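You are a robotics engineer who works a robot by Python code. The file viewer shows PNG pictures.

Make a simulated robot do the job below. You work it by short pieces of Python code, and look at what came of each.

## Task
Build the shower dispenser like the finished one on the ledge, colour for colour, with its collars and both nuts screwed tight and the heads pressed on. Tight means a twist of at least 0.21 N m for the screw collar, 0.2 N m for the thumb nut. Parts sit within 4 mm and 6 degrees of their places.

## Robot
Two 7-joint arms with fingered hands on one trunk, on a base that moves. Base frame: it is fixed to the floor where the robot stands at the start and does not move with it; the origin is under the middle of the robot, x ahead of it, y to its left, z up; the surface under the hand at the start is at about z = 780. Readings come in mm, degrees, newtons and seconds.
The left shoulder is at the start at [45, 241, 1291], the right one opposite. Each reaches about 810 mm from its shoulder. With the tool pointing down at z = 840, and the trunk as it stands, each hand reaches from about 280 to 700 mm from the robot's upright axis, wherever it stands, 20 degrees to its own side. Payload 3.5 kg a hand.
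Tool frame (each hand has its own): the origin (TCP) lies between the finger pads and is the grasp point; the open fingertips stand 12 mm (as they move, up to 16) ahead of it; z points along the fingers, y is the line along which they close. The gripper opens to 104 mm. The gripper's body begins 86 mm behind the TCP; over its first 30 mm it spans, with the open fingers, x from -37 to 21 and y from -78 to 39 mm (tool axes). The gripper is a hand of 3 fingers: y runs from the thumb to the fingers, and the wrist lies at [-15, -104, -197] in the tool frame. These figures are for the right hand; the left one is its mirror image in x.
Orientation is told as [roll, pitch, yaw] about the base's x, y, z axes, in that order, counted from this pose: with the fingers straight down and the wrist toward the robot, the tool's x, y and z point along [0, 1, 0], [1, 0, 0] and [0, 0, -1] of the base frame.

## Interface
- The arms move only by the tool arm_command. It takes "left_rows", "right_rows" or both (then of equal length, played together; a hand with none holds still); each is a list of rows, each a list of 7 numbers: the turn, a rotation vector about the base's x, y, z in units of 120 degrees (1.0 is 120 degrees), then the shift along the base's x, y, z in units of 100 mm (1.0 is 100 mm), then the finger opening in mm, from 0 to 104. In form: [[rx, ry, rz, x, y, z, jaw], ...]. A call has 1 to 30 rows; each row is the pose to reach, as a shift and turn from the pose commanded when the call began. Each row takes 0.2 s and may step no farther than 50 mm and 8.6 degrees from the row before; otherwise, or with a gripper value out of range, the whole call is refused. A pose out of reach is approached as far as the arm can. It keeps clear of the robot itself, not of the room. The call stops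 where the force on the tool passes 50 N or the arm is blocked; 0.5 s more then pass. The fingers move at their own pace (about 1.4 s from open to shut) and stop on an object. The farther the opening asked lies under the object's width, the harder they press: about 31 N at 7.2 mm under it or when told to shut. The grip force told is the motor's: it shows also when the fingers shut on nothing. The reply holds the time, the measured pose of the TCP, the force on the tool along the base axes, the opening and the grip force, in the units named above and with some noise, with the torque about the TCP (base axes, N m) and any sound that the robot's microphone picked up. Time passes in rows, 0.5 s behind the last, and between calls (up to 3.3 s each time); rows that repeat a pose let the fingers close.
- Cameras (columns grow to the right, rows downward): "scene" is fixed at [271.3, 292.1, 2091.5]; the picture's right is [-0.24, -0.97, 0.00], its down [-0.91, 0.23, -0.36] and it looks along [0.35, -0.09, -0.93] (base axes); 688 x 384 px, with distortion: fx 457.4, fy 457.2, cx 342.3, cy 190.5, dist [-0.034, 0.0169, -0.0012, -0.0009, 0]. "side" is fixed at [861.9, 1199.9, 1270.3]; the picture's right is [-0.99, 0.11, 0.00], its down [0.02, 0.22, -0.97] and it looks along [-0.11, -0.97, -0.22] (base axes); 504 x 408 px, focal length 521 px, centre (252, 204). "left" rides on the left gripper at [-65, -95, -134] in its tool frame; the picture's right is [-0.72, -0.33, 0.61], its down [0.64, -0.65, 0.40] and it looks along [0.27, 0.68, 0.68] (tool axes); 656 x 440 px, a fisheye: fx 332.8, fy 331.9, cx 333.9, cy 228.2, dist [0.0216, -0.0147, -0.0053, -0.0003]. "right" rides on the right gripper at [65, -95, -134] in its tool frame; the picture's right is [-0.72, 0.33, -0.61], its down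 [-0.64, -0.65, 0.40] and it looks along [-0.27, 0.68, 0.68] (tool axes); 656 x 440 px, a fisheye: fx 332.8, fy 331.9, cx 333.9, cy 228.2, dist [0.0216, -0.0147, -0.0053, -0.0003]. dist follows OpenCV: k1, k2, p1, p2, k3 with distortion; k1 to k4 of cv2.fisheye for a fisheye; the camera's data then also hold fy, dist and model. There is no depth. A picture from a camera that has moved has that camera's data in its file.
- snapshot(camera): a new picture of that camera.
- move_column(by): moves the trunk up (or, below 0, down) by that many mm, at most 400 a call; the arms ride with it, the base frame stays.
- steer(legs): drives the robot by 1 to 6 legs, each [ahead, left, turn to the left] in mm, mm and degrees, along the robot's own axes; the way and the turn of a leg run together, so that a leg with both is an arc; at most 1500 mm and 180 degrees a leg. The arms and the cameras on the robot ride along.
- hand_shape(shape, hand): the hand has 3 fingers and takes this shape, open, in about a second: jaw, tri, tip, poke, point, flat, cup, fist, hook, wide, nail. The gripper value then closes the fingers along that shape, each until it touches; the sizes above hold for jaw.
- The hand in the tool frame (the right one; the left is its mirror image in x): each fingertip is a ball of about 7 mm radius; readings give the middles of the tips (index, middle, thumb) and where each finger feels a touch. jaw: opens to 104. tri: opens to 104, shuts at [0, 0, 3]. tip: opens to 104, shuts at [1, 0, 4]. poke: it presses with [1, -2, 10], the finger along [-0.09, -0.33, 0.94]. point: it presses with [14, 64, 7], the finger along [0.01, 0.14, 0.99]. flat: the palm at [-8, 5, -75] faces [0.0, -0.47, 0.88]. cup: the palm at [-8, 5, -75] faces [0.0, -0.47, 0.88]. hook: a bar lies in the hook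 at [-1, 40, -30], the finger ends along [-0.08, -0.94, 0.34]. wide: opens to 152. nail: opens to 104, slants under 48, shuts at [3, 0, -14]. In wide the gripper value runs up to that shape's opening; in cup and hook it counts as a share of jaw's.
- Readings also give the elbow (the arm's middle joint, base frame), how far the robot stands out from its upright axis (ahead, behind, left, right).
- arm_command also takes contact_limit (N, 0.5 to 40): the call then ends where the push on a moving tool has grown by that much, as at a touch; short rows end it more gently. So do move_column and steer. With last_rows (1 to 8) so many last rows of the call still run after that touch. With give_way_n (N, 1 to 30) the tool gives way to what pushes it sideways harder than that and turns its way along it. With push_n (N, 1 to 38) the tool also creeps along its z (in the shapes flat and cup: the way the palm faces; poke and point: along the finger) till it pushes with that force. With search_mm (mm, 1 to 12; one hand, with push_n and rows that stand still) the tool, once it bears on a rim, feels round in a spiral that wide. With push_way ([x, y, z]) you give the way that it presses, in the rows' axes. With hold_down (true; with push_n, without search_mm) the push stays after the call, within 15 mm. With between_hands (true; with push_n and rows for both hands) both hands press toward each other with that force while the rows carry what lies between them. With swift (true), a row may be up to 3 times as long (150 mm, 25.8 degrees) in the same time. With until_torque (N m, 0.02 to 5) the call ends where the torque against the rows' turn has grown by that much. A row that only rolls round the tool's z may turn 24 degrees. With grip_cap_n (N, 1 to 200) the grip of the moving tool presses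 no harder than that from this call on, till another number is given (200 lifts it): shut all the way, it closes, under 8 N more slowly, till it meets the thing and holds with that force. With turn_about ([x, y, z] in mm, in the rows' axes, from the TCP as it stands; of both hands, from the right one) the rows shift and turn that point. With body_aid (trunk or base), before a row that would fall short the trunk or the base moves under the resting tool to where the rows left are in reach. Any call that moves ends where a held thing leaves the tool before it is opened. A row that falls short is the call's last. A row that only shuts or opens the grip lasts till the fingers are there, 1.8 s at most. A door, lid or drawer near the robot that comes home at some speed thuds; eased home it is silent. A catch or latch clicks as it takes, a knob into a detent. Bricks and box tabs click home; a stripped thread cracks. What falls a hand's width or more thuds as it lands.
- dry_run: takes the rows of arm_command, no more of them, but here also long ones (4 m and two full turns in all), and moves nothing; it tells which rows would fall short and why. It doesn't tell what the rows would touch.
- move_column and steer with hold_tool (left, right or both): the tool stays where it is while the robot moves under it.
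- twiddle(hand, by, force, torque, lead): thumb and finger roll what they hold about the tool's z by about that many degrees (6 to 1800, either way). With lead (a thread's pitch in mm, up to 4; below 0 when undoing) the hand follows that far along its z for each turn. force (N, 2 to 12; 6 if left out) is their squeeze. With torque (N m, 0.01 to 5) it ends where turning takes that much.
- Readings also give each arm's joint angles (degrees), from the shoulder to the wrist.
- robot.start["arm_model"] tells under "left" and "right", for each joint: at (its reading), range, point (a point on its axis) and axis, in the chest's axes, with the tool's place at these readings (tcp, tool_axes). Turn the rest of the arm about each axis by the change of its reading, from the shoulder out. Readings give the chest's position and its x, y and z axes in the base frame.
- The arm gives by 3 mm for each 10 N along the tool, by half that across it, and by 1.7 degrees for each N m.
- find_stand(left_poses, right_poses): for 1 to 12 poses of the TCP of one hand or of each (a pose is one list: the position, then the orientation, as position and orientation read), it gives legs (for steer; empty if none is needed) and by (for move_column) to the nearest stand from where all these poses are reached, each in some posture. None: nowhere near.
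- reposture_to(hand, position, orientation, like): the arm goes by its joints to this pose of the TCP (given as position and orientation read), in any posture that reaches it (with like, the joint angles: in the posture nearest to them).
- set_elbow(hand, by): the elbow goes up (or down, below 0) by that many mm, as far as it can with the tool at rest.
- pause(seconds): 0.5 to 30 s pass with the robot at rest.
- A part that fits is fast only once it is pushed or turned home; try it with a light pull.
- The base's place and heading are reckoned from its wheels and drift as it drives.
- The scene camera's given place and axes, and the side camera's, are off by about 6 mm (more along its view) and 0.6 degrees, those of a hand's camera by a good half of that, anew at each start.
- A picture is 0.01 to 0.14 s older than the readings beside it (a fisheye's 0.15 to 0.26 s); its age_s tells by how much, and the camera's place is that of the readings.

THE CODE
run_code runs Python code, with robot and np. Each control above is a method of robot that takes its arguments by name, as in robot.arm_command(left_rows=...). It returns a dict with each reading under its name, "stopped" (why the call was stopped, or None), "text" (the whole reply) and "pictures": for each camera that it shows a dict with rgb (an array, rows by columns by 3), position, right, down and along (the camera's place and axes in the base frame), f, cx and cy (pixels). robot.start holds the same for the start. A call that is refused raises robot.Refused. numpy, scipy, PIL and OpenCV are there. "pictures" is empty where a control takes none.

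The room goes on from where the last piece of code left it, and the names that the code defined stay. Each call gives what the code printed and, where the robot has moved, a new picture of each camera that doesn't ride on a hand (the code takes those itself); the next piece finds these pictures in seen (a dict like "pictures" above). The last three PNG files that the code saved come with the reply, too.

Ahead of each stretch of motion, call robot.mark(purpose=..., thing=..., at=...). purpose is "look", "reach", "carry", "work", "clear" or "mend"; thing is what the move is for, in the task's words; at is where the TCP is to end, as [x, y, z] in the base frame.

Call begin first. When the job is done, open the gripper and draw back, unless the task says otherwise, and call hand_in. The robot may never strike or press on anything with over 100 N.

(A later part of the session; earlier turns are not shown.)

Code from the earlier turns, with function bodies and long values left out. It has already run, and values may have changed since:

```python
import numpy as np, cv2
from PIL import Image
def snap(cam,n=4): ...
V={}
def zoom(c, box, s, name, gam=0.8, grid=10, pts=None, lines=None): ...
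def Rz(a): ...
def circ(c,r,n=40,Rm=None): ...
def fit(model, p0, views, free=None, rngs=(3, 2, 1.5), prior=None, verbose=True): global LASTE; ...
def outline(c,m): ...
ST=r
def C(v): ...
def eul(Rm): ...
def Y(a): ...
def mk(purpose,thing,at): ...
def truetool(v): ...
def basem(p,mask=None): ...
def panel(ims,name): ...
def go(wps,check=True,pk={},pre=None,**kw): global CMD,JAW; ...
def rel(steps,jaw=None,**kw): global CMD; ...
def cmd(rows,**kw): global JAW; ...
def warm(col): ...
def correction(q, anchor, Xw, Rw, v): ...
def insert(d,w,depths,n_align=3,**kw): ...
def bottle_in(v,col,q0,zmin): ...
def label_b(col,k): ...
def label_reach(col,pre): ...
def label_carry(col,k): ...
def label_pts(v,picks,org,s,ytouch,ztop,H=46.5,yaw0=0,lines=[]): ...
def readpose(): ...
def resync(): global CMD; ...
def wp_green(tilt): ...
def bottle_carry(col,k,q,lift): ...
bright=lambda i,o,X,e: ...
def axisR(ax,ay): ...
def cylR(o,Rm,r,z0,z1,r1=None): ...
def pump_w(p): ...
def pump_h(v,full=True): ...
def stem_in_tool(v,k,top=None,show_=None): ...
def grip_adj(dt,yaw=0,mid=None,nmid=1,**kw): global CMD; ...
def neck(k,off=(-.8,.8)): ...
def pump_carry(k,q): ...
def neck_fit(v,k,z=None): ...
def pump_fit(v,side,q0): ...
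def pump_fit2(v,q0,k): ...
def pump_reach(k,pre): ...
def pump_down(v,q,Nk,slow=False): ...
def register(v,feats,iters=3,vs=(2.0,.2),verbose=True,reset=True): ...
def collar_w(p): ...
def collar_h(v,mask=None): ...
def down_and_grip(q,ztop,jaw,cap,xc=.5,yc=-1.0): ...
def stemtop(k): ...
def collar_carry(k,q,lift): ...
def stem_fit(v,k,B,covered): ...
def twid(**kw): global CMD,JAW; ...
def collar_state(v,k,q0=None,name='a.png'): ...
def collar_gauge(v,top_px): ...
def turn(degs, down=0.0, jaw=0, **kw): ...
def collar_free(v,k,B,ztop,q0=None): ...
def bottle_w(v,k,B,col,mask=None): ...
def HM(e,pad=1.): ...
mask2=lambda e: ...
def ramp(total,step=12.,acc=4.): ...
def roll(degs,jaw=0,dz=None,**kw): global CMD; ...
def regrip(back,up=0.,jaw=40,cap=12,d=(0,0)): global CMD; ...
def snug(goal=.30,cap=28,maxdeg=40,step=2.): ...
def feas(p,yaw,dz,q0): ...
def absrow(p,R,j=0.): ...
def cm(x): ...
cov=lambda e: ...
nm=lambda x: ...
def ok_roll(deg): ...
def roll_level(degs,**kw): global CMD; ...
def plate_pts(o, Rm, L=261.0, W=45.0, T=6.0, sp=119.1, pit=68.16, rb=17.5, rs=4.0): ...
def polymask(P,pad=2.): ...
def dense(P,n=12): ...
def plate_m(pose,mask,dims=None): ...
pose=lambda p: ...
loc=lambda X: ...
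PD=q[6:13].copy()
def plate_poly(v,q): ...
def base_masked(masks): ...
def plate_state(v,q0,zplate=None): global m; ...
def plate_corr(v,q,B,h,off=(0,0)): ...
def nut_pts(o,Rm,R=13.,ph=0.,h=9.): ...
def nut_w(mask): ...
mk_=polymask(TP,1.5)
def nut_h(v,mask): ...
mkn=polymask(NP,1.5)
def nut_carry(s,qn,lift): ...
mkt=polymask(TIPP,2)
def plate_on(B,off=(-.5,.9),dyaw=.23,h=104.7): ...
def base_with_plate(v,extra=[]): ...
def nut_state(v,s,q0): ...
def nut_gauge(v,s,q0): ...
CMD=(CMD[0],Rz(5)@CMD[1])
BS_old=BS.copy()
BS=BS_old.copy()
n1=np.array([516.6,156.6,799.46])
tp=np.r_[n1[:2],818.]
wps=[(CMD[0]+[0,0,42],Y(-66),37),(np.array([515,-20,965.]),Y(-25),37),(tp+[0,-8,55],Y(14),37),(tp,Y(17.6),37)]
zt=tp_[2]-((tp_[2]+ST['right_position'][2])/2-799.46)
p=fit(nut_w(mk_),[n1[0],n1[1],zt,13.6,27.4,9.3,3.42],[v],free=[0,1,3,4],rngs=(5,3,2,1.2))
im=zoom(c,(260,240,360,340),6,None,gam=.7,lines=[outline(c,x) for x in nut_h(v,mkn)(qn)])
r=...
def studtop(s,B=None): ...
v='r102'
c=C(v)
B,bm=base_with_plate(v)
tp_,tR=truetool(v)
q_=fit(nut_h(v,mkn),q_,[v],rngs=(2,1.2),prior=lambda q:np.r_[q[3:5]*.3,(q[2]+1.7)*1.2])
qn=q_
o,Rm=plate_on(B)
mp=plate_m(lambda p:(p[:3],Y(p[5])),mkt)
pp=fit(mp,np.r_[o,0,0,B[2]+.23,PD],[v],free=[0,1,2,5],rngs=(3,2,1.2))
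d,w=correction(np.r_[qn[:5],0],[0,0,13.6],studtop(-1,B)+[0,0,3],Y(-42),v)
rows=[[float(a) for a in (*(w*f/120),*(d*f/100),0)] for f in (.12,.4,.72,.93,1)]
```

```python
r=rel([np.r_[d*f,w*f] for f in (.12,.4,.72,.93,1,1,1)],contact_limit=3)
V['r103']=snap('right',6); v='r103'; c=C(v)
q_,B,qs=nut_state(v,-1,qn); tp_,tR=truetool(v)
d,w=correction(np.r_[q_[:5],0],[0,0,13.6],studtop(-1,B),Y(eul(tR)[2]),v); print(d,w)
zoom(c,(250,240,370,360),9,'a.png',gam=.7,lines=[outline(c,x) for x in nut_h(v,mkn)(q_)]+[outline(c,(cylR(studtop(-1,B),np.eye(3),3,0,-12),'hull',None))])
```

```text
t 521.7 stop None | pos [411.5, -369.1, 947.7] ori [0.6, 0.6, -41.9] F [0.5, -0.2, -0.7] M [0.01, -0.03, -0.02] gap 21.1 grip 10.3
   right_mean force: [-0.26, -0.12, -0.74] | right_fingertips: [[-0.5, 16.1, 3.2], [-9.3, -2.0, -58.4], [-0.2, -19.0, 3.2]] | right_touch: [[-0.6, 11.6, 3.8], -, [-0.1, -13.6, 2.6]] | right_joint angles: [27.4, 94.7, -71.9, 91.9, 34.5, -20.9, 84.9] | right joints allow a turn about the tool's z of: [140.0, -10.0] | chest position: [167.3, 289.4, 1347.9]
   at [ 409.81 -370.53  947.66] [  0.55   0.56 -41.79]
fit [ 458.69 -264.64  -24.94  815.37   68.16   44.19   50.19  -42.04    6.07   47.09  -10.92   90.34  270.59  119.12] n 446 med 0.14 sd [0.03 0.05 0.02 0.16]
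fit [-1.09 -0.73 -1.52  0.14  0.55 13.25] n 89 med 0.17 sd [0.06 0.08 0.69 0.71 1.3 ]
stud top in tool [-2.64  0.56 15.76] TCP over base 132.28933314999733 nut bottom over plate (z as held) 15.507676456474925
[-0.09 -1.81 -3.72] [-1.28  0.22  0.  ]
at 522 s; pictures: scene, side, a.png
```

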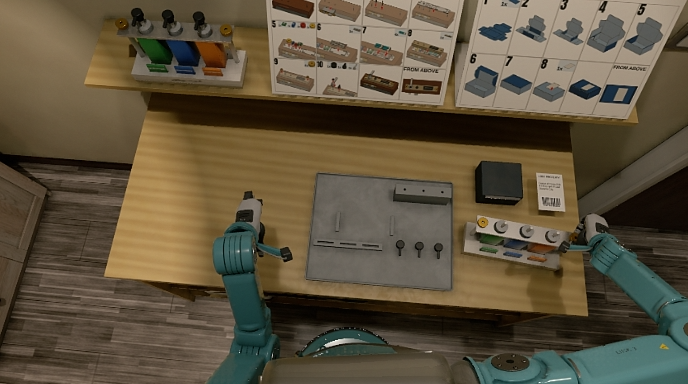

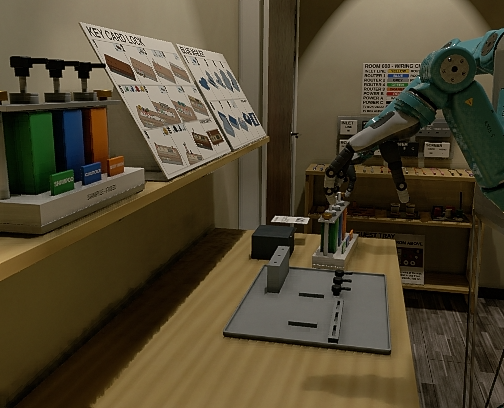

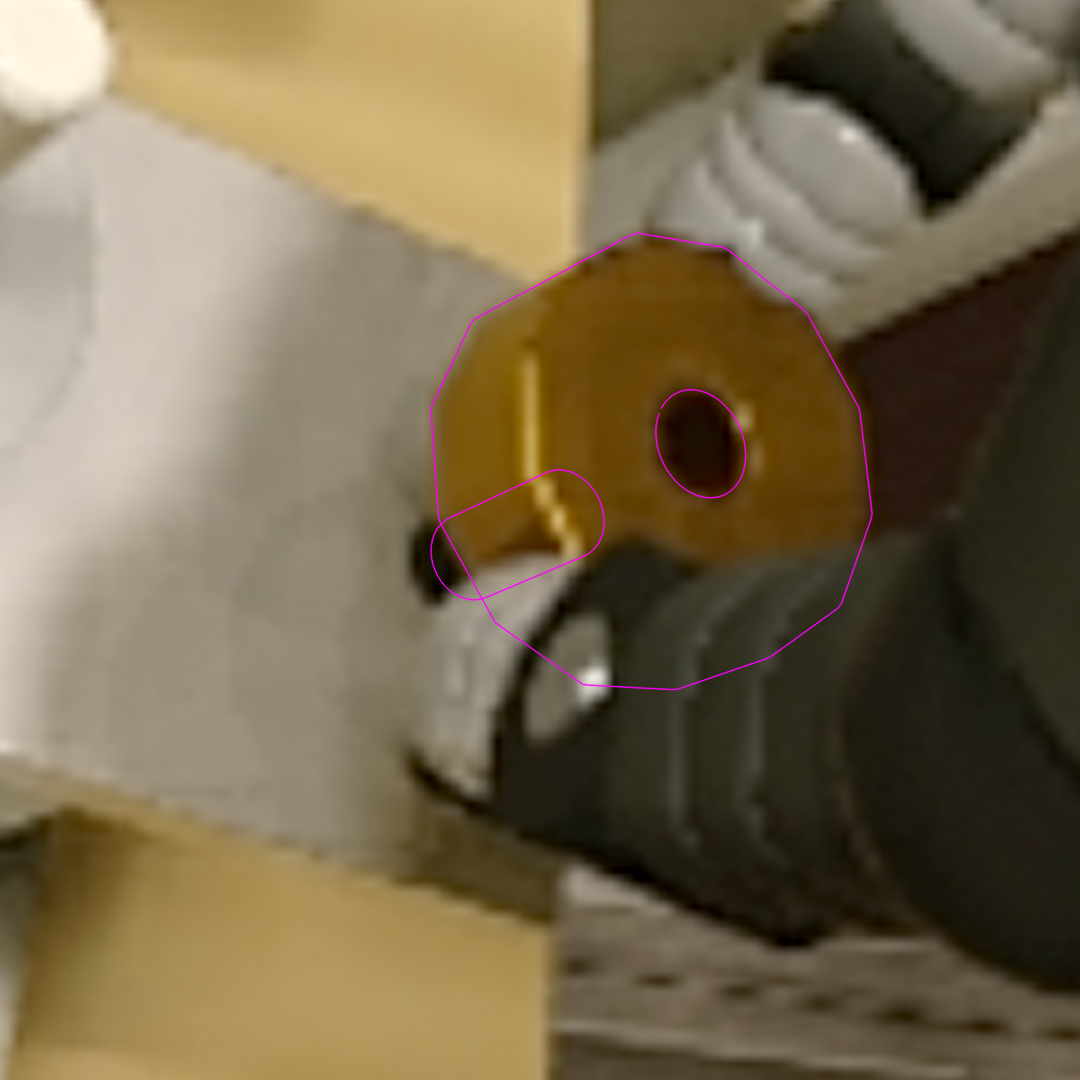

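```python
d[2]=-2.3; w=w*.8
r=rel([np.r_[d[:2]*a*.9,d[2]*b,w*a] for a,b in ((.6,.3),(1,.7),(1,1),(1,1))],contact_limit=2)
V['r104']=snap('right',6); v='r104'; c=C(v)
q_,B,qs=nut_state(v,-1,q_); tp_,tR=truetool(v)
d,w=correction(np.r_[q_[:5],0],[0,0,13.6],studtop(-1,B),Y(eul(tR)[2]),v); print(d,w)
if np.linalg.norm(d[:2])<1.0:
    dd=np.r_[d[:2]*.7,-.5]
    r=insert(dd,w*0,[1,2,3.5,5,6.5,8,9,10,11,12],n_align=1,contact_limit=2.5)
    V['r105']=snap('right',6); v='r105'; c=C(v)
    q_,B,qs=nut_state(v,-1,q_)
zoom(c,(250,240,370,360),9,'a.png',gam=.7,lines=[outline(c,x) for x in nut_h(v,mkn)(q_)]+[outline(c,(cylR(studtop(-1,B),np.eye(3),3,0,-12),'hull',None))])
```

```text
t 523.1 stop stopped in row 4 (right hand): the force on the tool changed by as much as was asked; the commanded pose now lies on the row's line, as far along as the tool got | pos [410.2, -371.4, 946.1] ori [-0.2, 0.4, -42.3] F [-1.0, 0.6, -0.8] M [0.01, 0.01, -0.02] gap 20.9 grip 9.7
   right_fingertips: [[-0.5, 16.1, 3.2], [-9.3, -2.0, -58.4], [-1.2, -17.6, 2.9]] | right_touch: [[-0.4, 13.2, 3.9], -, [-1.2, -13.2, 2.8]] | right_joint angles: [27.6, 94.2, -72.1, 91.8, 32.9, -22.1, 86.3] | right joints allow a turn about the tool's z of: [140.0, -10.0] | chest position: [167.2, 289.6, 1347.9]
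   at [ 411.89 -372.95  944.28] [ -0.21   0.27 -42.32]
fit [ 460.86 -265.14  -25.06  813.98   68.16   44.19   50.19  -42.04    6.07   47.09  -10.92   90.34  270.59  119.12] n 439 med 0.15 sd [0.03 0.05 0.02 0.17]
fit [-1.7   0.06 -1.52  2.64  0.42 12.67] n 87 med 0.19 sd [0.07 0.08 0.73 0.59 1.13]
stud top in tool [-1.03 -0.97 13.81] TCP over base 130.30478268596698 nut bottom over plate (z as held) 13.523125992444577
[-0.34  1.14 -1.74] [-2.12 -2.01  0.01]
at 523 s; pictures: scene, side, a.png
```

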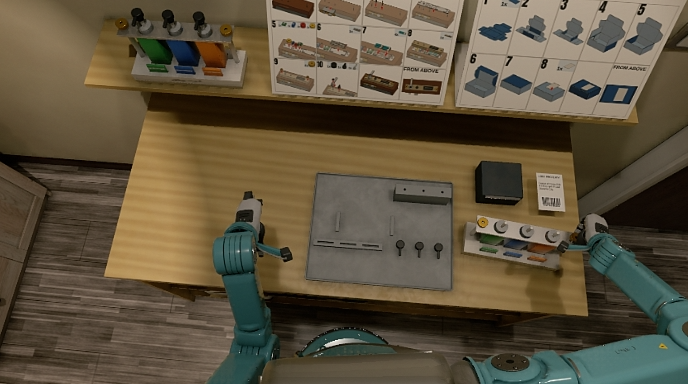

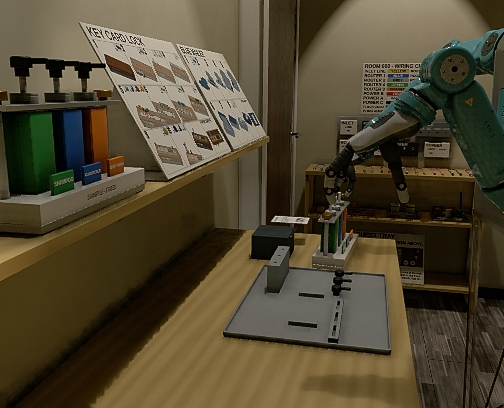

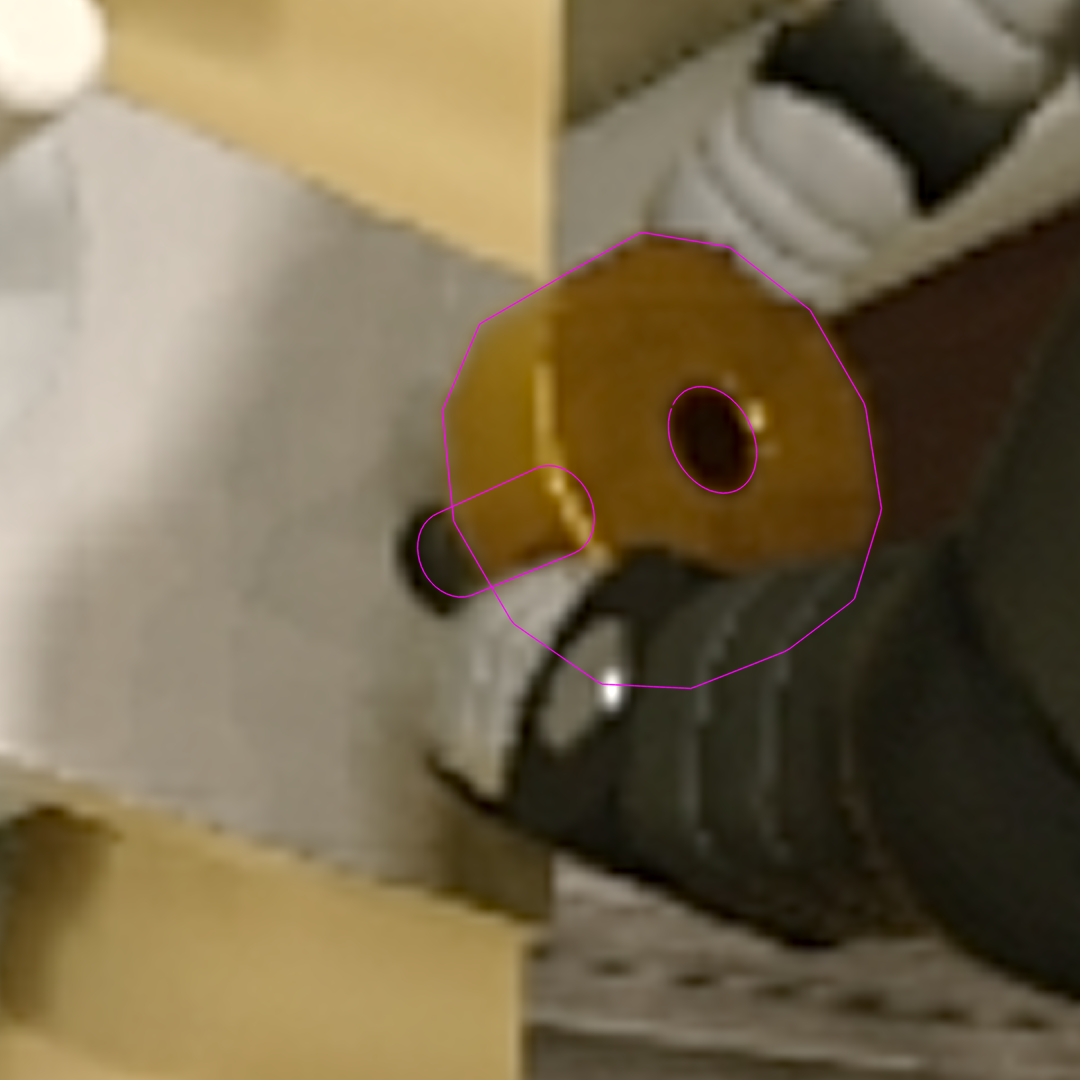

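```python
dd=tR@np.array([.3,-.25,0]); dd[2]=0
r=insert(dd,tR@np.array([-.8,0,0]),[1,2,3.5,5,6.5,8,9,10,11,12],n_align=1,contact_limit=2.5)
V['r105']=snap('right',6); v='r105'; c=C(v)
q_,B,qs=nut_state(v,-1,q_)
zoom(c,(250,240,370,360),9,'a.png',gam=.7,lines=[outline(c,x) for x in nut_h(v,mkn)(q_)]+[outline(c,(cylR(studtop(-1,B),np.eye(3),3,0,-12),'hull',None))])
```

```text
t 525.6 stop stopped in row 10 (right hand): the force on the tool changed by as much as was asked; the commanded pose now lies on the row's line, as far along as the tool got | pos [411.1, -371.3, 937.2] ori [-0.1, -0.5, -42.2] F [0.1, 0.0, 0.8] M [-0.02, -0.02, 0.0] gap 21.8 grip 10.0
   right_fingertips: [[-0.5, 16.1, 3.2], [-9.3, -2.0, -58.4], [-0.8, -18.6, 2.8]] | right_touch: [[-0.3, 11.8, 4.1], -, [-0.2, -13.3, 2.7]] | right_joint angles: [27.7, 93.3, -73.5, 91.3, 27.0, -21.7, 92.0] | right joints allow a turn about the tool's z of: [140.0, -10.0] | chest position: [167.3, 289.5, 1347.9]
   at [ 409.39 -371.4   937.47] [ -0.14  -0.49 -42.27]
fit [ 458.44 -264.09  -25.01  815.05   68.16   44.19   50.19  -42.04    6.07   47.09  -10.92   90.34  270.59  119.12] n 453 med 0.15 sd [0.03 0.05 0.02 0.15]
fit [-1.44 -0.29 -1.52  1.48  0.1  13.38] n 87 med 0.19 sd [0.06 0.08 0.73 0.71 1.19]
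stud top in tool [-1.34 -0.6   5.92] TCP over base 122.4190197438246 nut bottom over plate (z as held) 5.6373630503021985
at 526 s; pictures: scene, side, a.png
```

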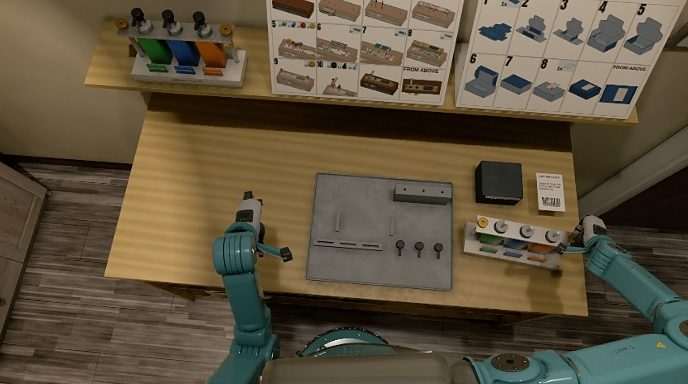

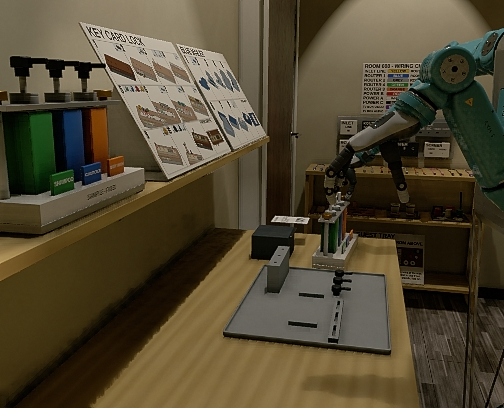

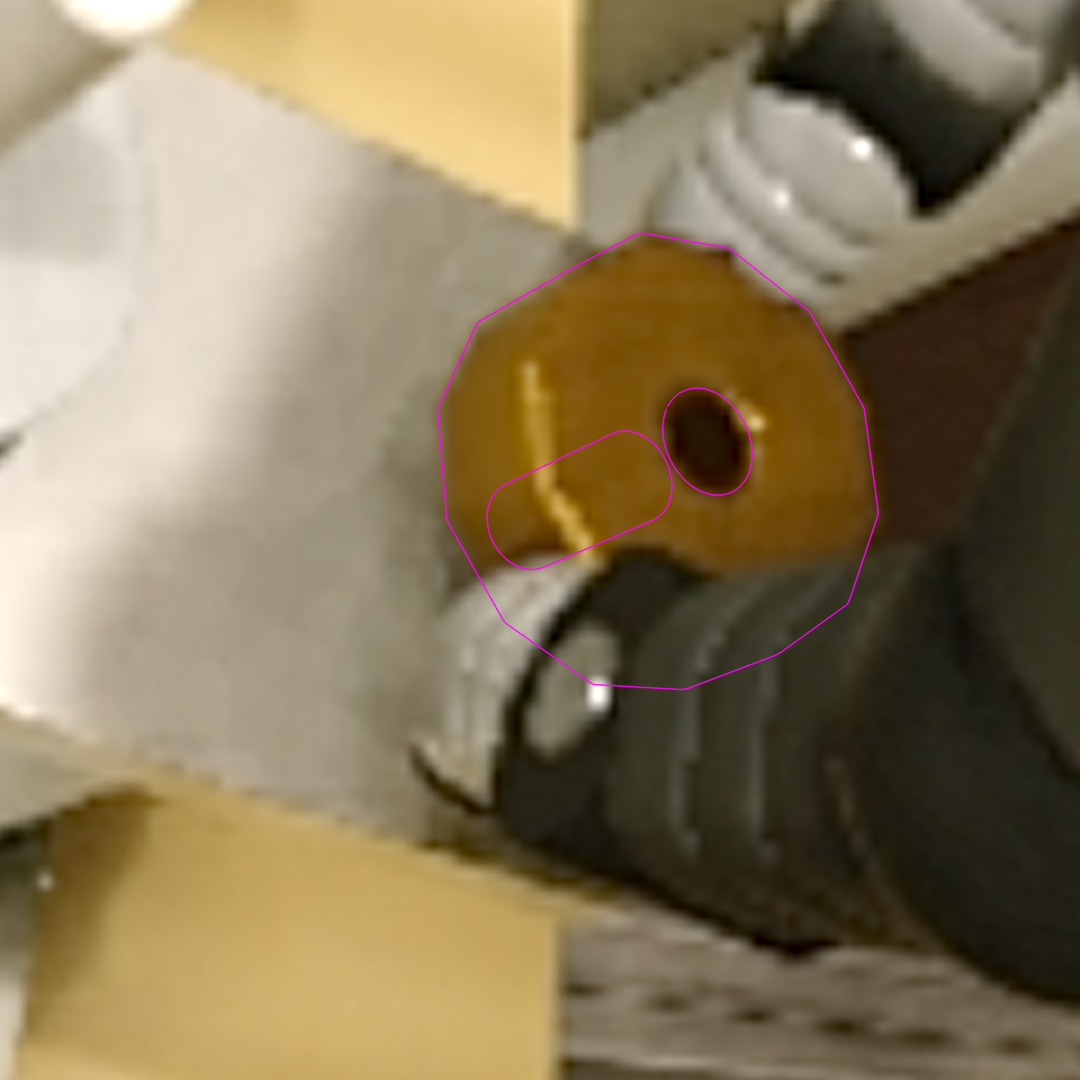

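```python
g0,im0=nut_gauge('r105',-1,5.5)
mk('work','thumb nut',np.array(ST['right_position'])-[0,0,4.5])
r=twid(by=1080,force=6,torque=.27,lead=1.0)
print(r['text'].split('chest axes')[-1])
V['r106']=snap('right',6)
g1,im1=nut_gauge('r106',-1,2.0); panel([im0,im1],'a.png')
```

```text
fit [ 458.44 -264.09  -25.01  815.05   68.16   44.19   50.19  -42.04    6.07   47.09  -10.92   90.34  270.59  119.12] n 453 med 0.15 sd [0.03 0.05 0.02 0.15]
r105 gap under nut 5.84 off [0.03 0.  ] phase 25.36581261628063 nut top in tool [-1.36 -0.53 -1.72] score 58
t 579.1 stop None | pos [410.7, -371.1, 934.6] ori [-0.1, -0.5, -42.2] F [-0.6, -1.0, 0.4] M [0.02, -0.02, -0.01] gap 27.2 grip 0.1
   right_fingertips: [[5.3, 21.9, 4.5], [-8.8, -2.8, -52.0], [-5.3, -21.5, 3.2]] | right_joint angles: [27.6, 92.8, -73.6, 90.8, 26.5, -21.5, 92.4] | fingers rolled: 1082.0 | strokes: 27
: [[0.9935, -0.1054, -0.0424], [0.1055, 0.9944, 0.0], [0.0422, -0.0045, 0.9991]]
fingers rolled: 1082.0
strokes: 27
fit [ 459.39 -264.97  -25.09  815.83   68.16   44.19   50.19  -42.04    6.07   47.09  -10.92   90.34  270.59  119.12] n 451 med 0.15 sd [0.03 0.05 0.02 0.15]
r106 gap under nut 1.74 off [ 0. -0.] phase 23.660121082288285 nut top in tool [-1.57 -0.57 -0.68] score 53
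at 579 s; pictures: scene, side, a.png
```

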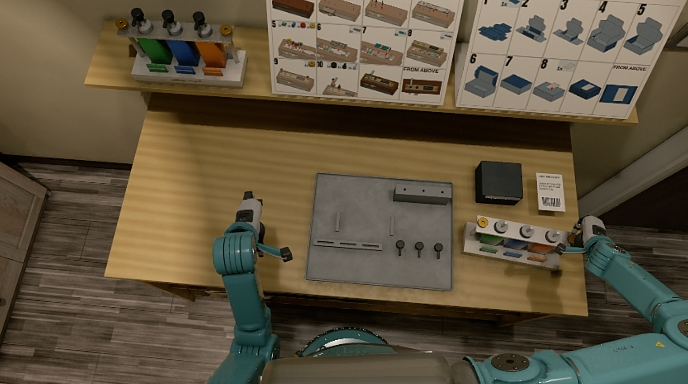

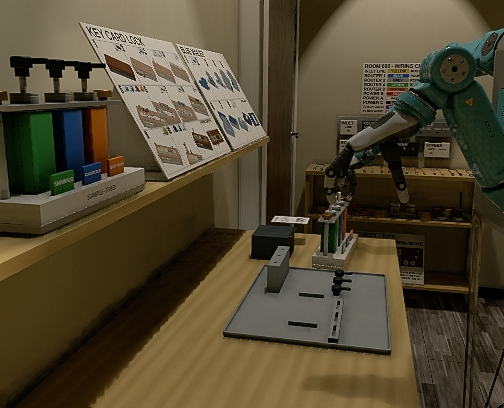

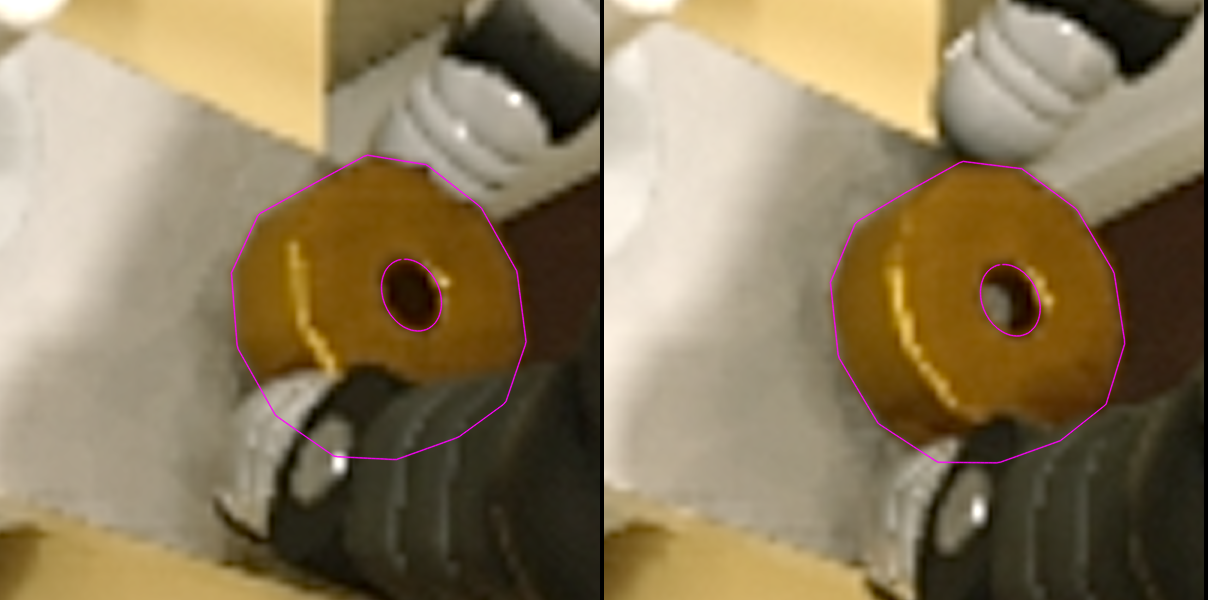

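```python
resync(); qc=CMD[1]@np.array([-1.3,-.1,0])
r=cmd([[0.,0,0,qc[0]/200,qc[1]/200,-.003,31.],[0.,0,0,qc[0]/100,qc[1]/100,-.006,31.],[0.,0,0,qc[0]/100,qc[1]/100,-.006,0.],[0.,0,0,qc[0]/100,qc[1]/100,-.006,0.]],grip_cap_n=29)
V['r107']=snap('right',3)
m0=r['right_moment'][2]
degs=list(ramp(56,2.6,1.5)); degs+=[degs[-1]]
r=roll_level(degs,until_torque=float(np.clip(.29-m0,.1,.38)))
V['r108']=snap('right',4)
g3,im3=nut_gauge('r108',-1,1.5); panel([zoom(C('r107'),(260,240,360,340),6,None,gam=.7),im3],'a.png')
```

```text
t 581.0 stop None | pos [411.7, -372.0, 934.1] ori [-0.1, -0.5, -42.1] F [-0.4, 0.8, 0.3] M [0.03, 0.02, 0.05] gap 16.1 grip 29.5
   right_mean force: [-0.24, 0.24, 0.34] | right_fingertips: [[0.9, 15.9, 4.0], [-8.4, -3.4, -55.3], [-1.7, -19.3, 3.0]] | right_touch: [[0.0, 12.8, 3.1], -, [0.2, -14.5, 2.4]] | right_joint angles: [27.5, 92.8, -73.7, 90.5, 26.4, -21.1, 92.4] | right joints allow a turn about the tool's z of: [140.0, -10.0] | chest position: [167.4, 289.5, 1347.9]
t 585.9 stop None | pos [411.5, -372.3, 933.8] ori [-0.1, -0.2, -98.1] F [-3.7, 0.0, 1.3] M [0.02, -0.02, 0.17] gap 15.9 grip 29.3
   right_fingertips: [[0.9, 15.9, 4.0], [-7.7, -1.2, -58.1], [-2.4, -19.4, 3.1]] | right_touch: [[-1.4, 11.5, 4.5], -, [-1.4, -14.1, 3.6]] | right_joint angles: [33.6, 80.6, -65.3, 88.5, 42.0, -69.6, 119.1] | right joints allow a turn about the tool's z of: [80.0, -70.0] | chest position: [166.8, 289.9, 1347.9]
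fit [ 461.61 -263.62  -25.99  812.93   68.16   44.19   50.19  -42.04    6.07   47.09  -10.92   90.34  270.59  119.12] n 169 med 0.08 sd [0.11 0.22 0.03 1.59]
r108 gap under nut 5.06 off [-0.01 -0.5 ] phase 13.124681276744685 nut top in tool [-0.67 -2.4  -2.95] score 38
at 586 s; pictures: scene, side, a.png
```

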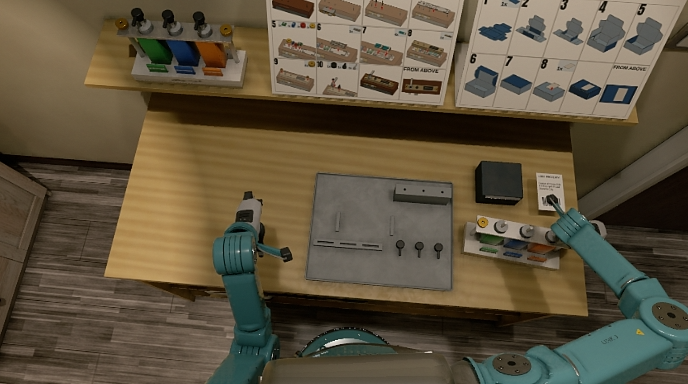

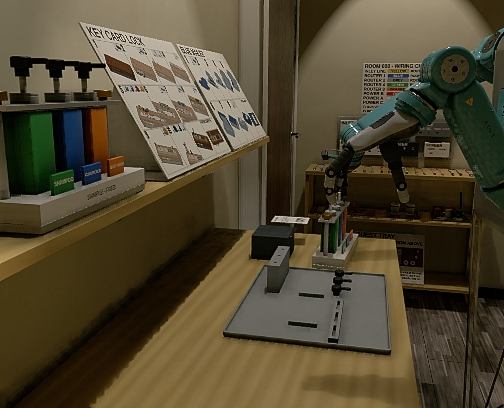

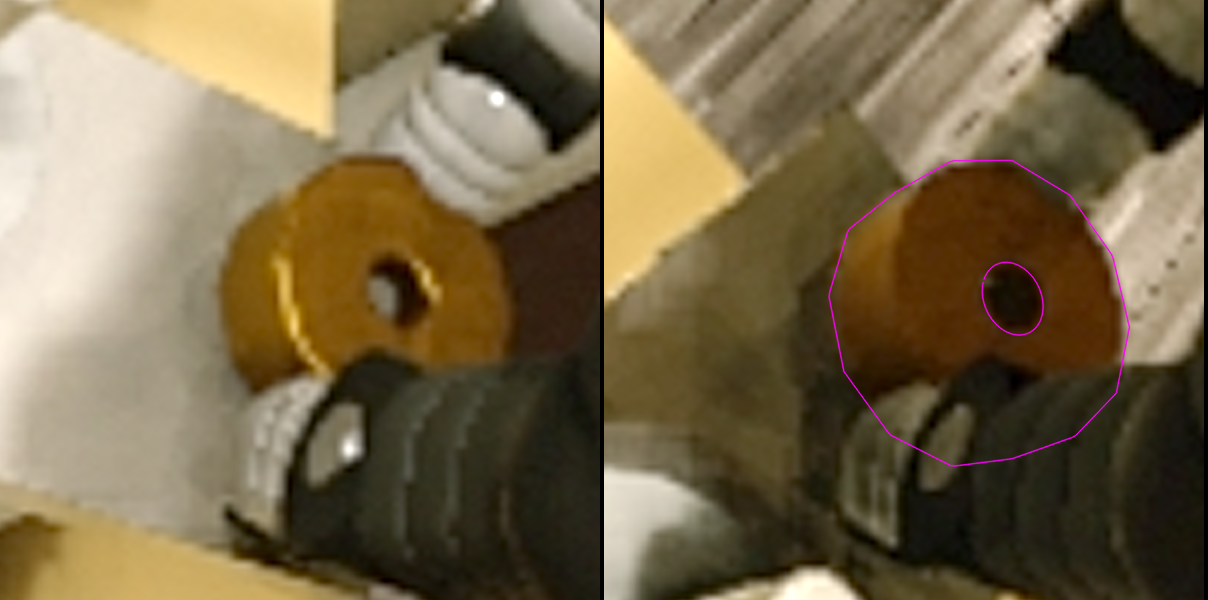

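```python
resync(); qc=CMD[1]@np.array([-.9,0,0]); CMD=None
rows=[[0.,0,2/120,0,0,0,0.],[0.,0,2/120,0,0,0,33.]]+[[0,0,a/120,qc[0]*a/3800,qc[1]*a/3800,0,33.] for a in (6,13,21,29,35,38)]
rows+=[rows[-1][:6]+[0.]]*2
r=cmd([[float(a) for a in x] for x in rows],grip_cap_n=30)
V['r109']=snap('right',3)
m0=r['right_moment'][2]
degs=list(ramp(42,2.2,1.5)); degs+=[degs[-1]]
r=roll_level(degs,until_torque=float(np.clip(.31-m0,.1,.42)))
V['r110']=snap('right',4)
panel([zoom(C(v),(260,240,360,340),6,None,gam=.6) for v in ('r109','r110')],'a.png')
```

```text
t 590.1 stop None | pos [409.7, -371.7, 933.6] ori [-0.1, 0.1, -60.4] F [0.0, -1.0, 0.2] M [-0.02, 0.01, -0.02] gap 16.9 grip 29.3
   right_mean force: [0.13, -0.52, 0.39] | right_fingertips: [[1.1, 16.6, 4.6], [-8.7, -3.4, -53.9], [-1.3, -17.8, 3.0]] | right_touch: [[-0.8, 11.7, 3.9], -, [-0.6, -14.2, 3.6]] | right_joint angles: [27.0, 90.5, -69.3, 93.3, 31.4, -38.2, 101.6] | right joints allow a turn about the tool's z of: [120.0, -30.0] | chest position: [167.3, 289.3, 1347.9]
t 596.4 stop stopped in row 18 (right hand): the held thing left the tool; the commanded pose is now the measured one | pos [403.2, -371.2, 934.0] ori [-0.5, -0.4, -95.9] F [-8.6, 1.6, 6.7] M [0.01, -0.06, -0.07] gap 0.1 grip 15.4
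   right_fingertips: [[1.6, 4.0, 4.1], [-9.0, -4.4, -47.2], [2.0, -7.1, 2.1]] | right_touch: [[6.4, 5.1, 2.7], -, [5.2, -10.2, 11.5]] | right_joint angles: [30.9, 82.2, -64.0, 90.6, 41.1, -68.4, 118.8] | right joints allow a turn about the tool's z of: [90.0, -60.0] | chest position: [166.8, 291.0, 1346.9]
at 596 s; pictures: scene, side, a.png
```

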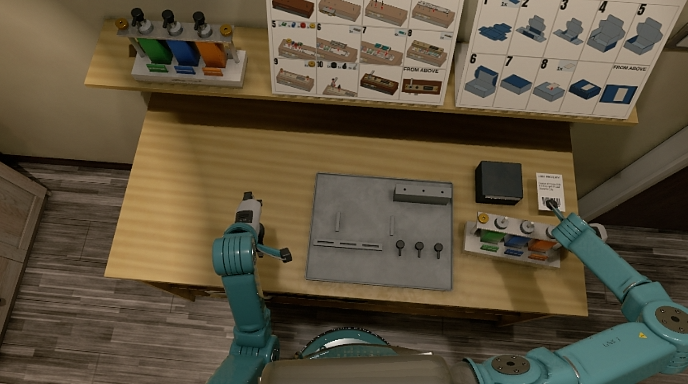

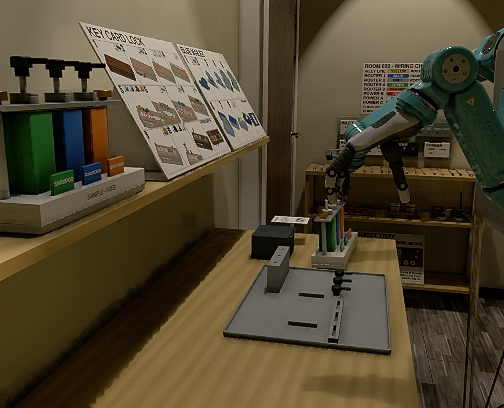

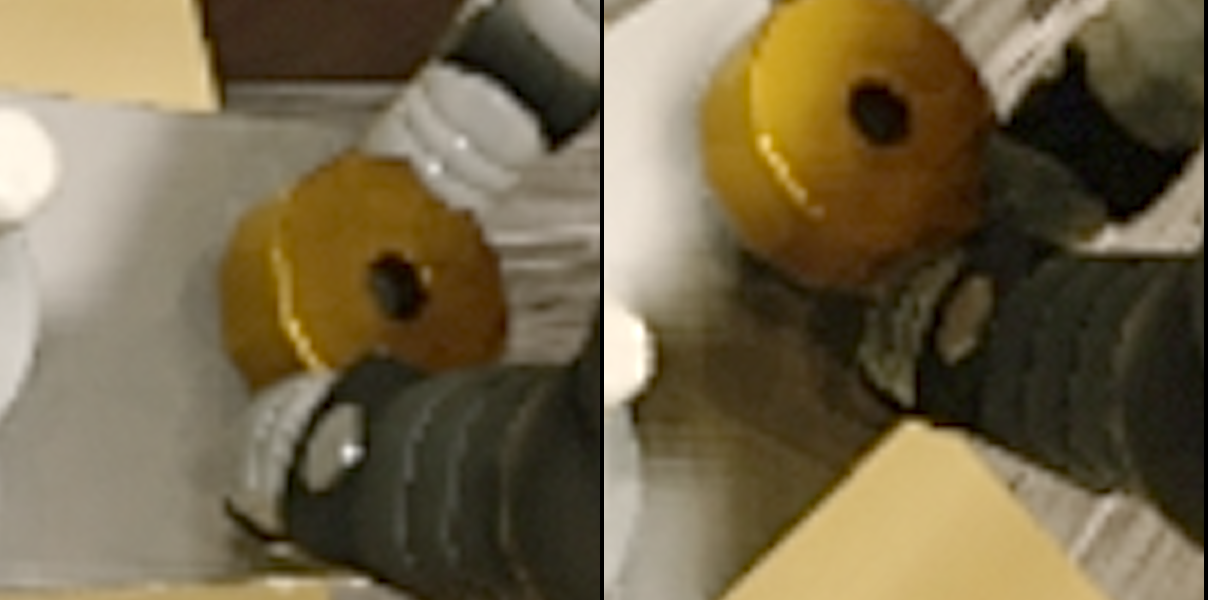

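```python
V['s110']=snap('side',4); V['c110']=snap('scene',4)
panel([zoom(C(v),(300,185,370,280),9,None) for v in ('s87','s110')],'a.png')
c=C('r110'); Image.fromarray((255*np.clip(c['rgb']/200,0,1)**.7).astype(np.uint8)).resize((1312,880),Image.BICUBIC).save('b.png')
zoom(C('c110'),(450,195,620,285),8,'c.png',lines=[outline(C('c110'),x) for x in basem(BS)[:1]]+[circ(stemtop(k),4) for k in range(3)])
```

```text
at 596 s; pictures: a.png, b.png, c.png
```

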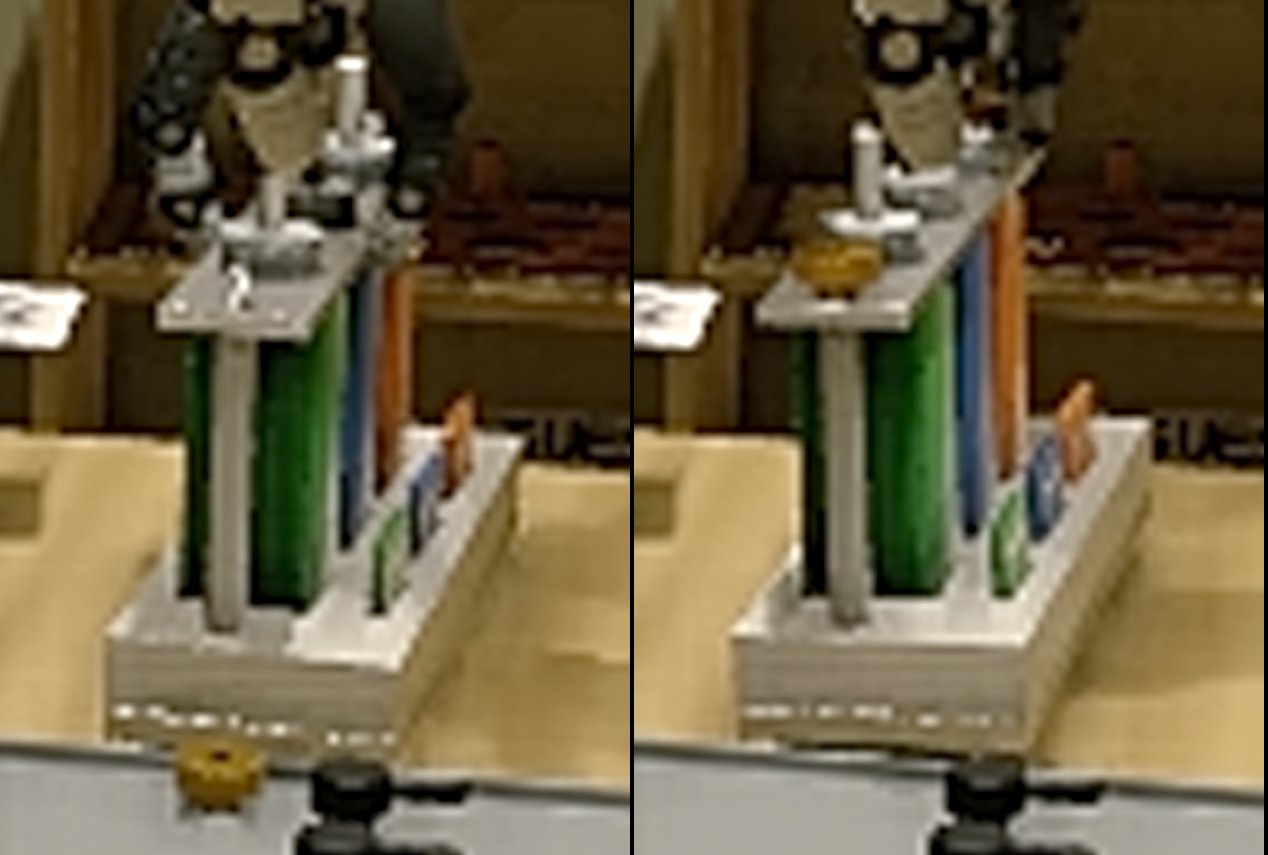

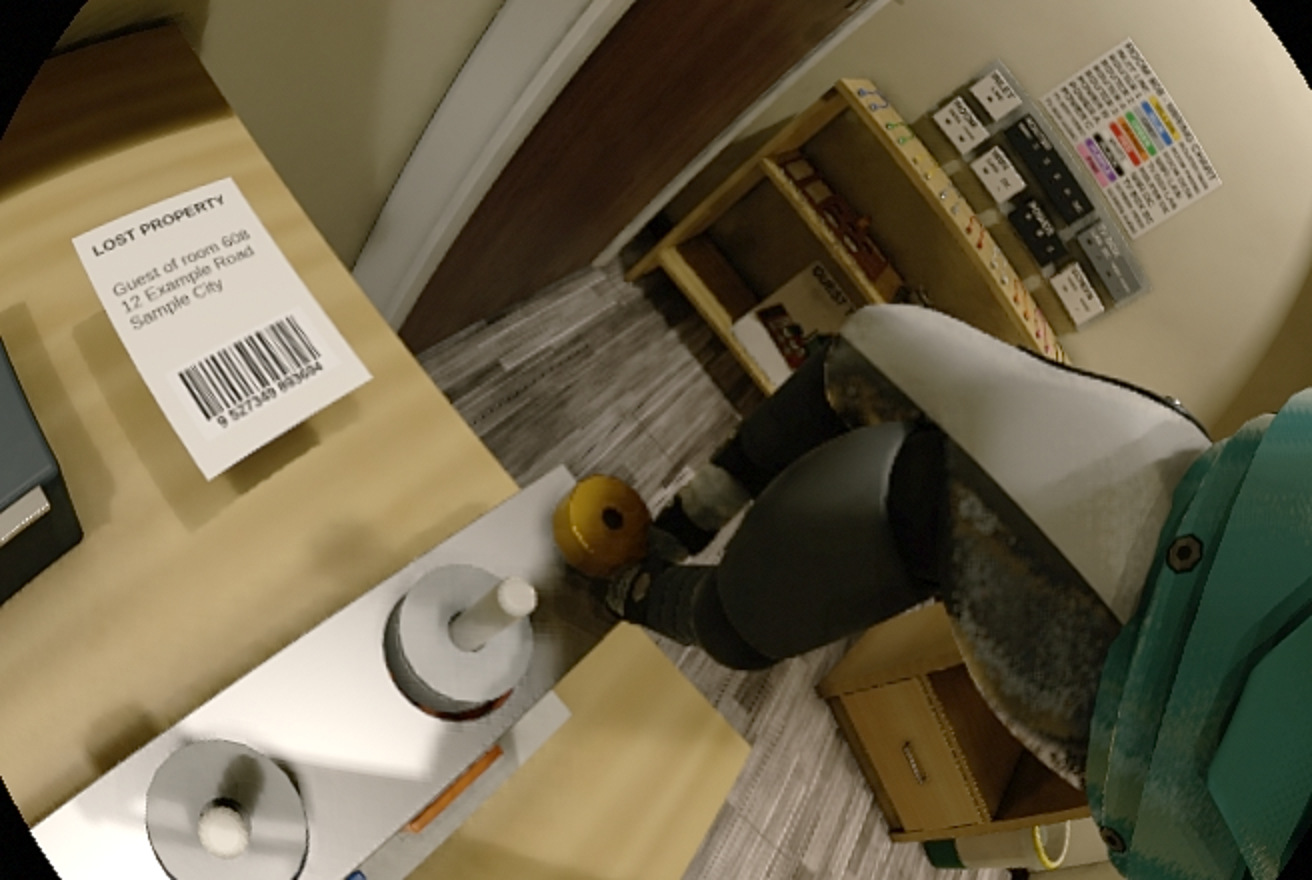

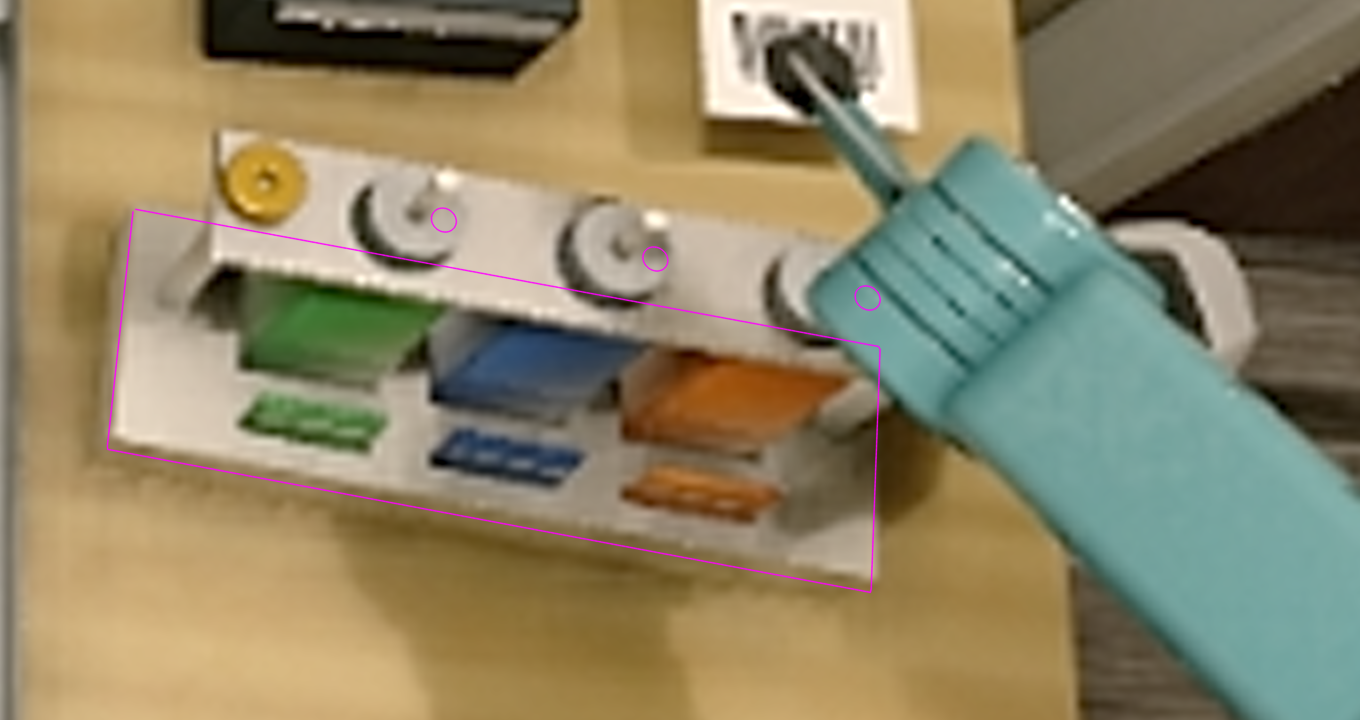

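```python
u=np.array([-.93,.37,0]); p0=np.array(ST['right_position'])
mk('mend','thumb nut',p0+u*16+[0,0,2])
r=rel([u*s+[0,0,min(2.,s*.5)] for s in (.8,2,3.4,4.8,6.2,7.5,8.7,9.8,10.8,11.7,12.6,13.5,14.4,15.3,16,16,16)],jaw=0)
V['r111']=snap('right',4); V['s111']=snap('side',4)
B,bm=base_with_plate('r111'); c=C('r111')
zoom(c,(0,150,480,440),2.8,'b.png',gam=.7,lines=[outline(c,x) for x in bm(B)])
panel([zoom(C(v),(300,185,370,280),9,None) for v in ('s87','s111')],'a.png')
```

```text
t 600.1 stop None | pos [392.1, -365.5, 934.0] ori [-0.3, -0.4, -95.6] F [0.0, 1.4, -0.4] M [-0.01, 0.02, 0.0] gap 0.1 grip 29.3
   right_mean force: [0.09, 0.42, -0.52] | right_fingertips: [[4.6, -13.4, -4.7], [-8.9, -1.4, -56.6], [-4.6, 9.6, -5.2]] | right_joint angles: [29.3, 84.4, -64.5, 94.0, 40.6, -67.5, 121.5] | right joints allow a turn about the tool's z of: [100.0, -150.0] | chest position: [167.5, 289.0, 1347.6]
   at [ 391.8  -365.41  933.68] [ -0.27  -0.22 -95.64]
fit [ 459.41 -262.91  -24.75  814.5    68.16   44.19   50.19  -42.04    6.07   47.09  -10.92   90.34  270.59  119.12] n 221 med 0.07 sd [0.09 0.19 0.02 0.15]
at 600 s; pictures: scene, side, b.png, a.png
```

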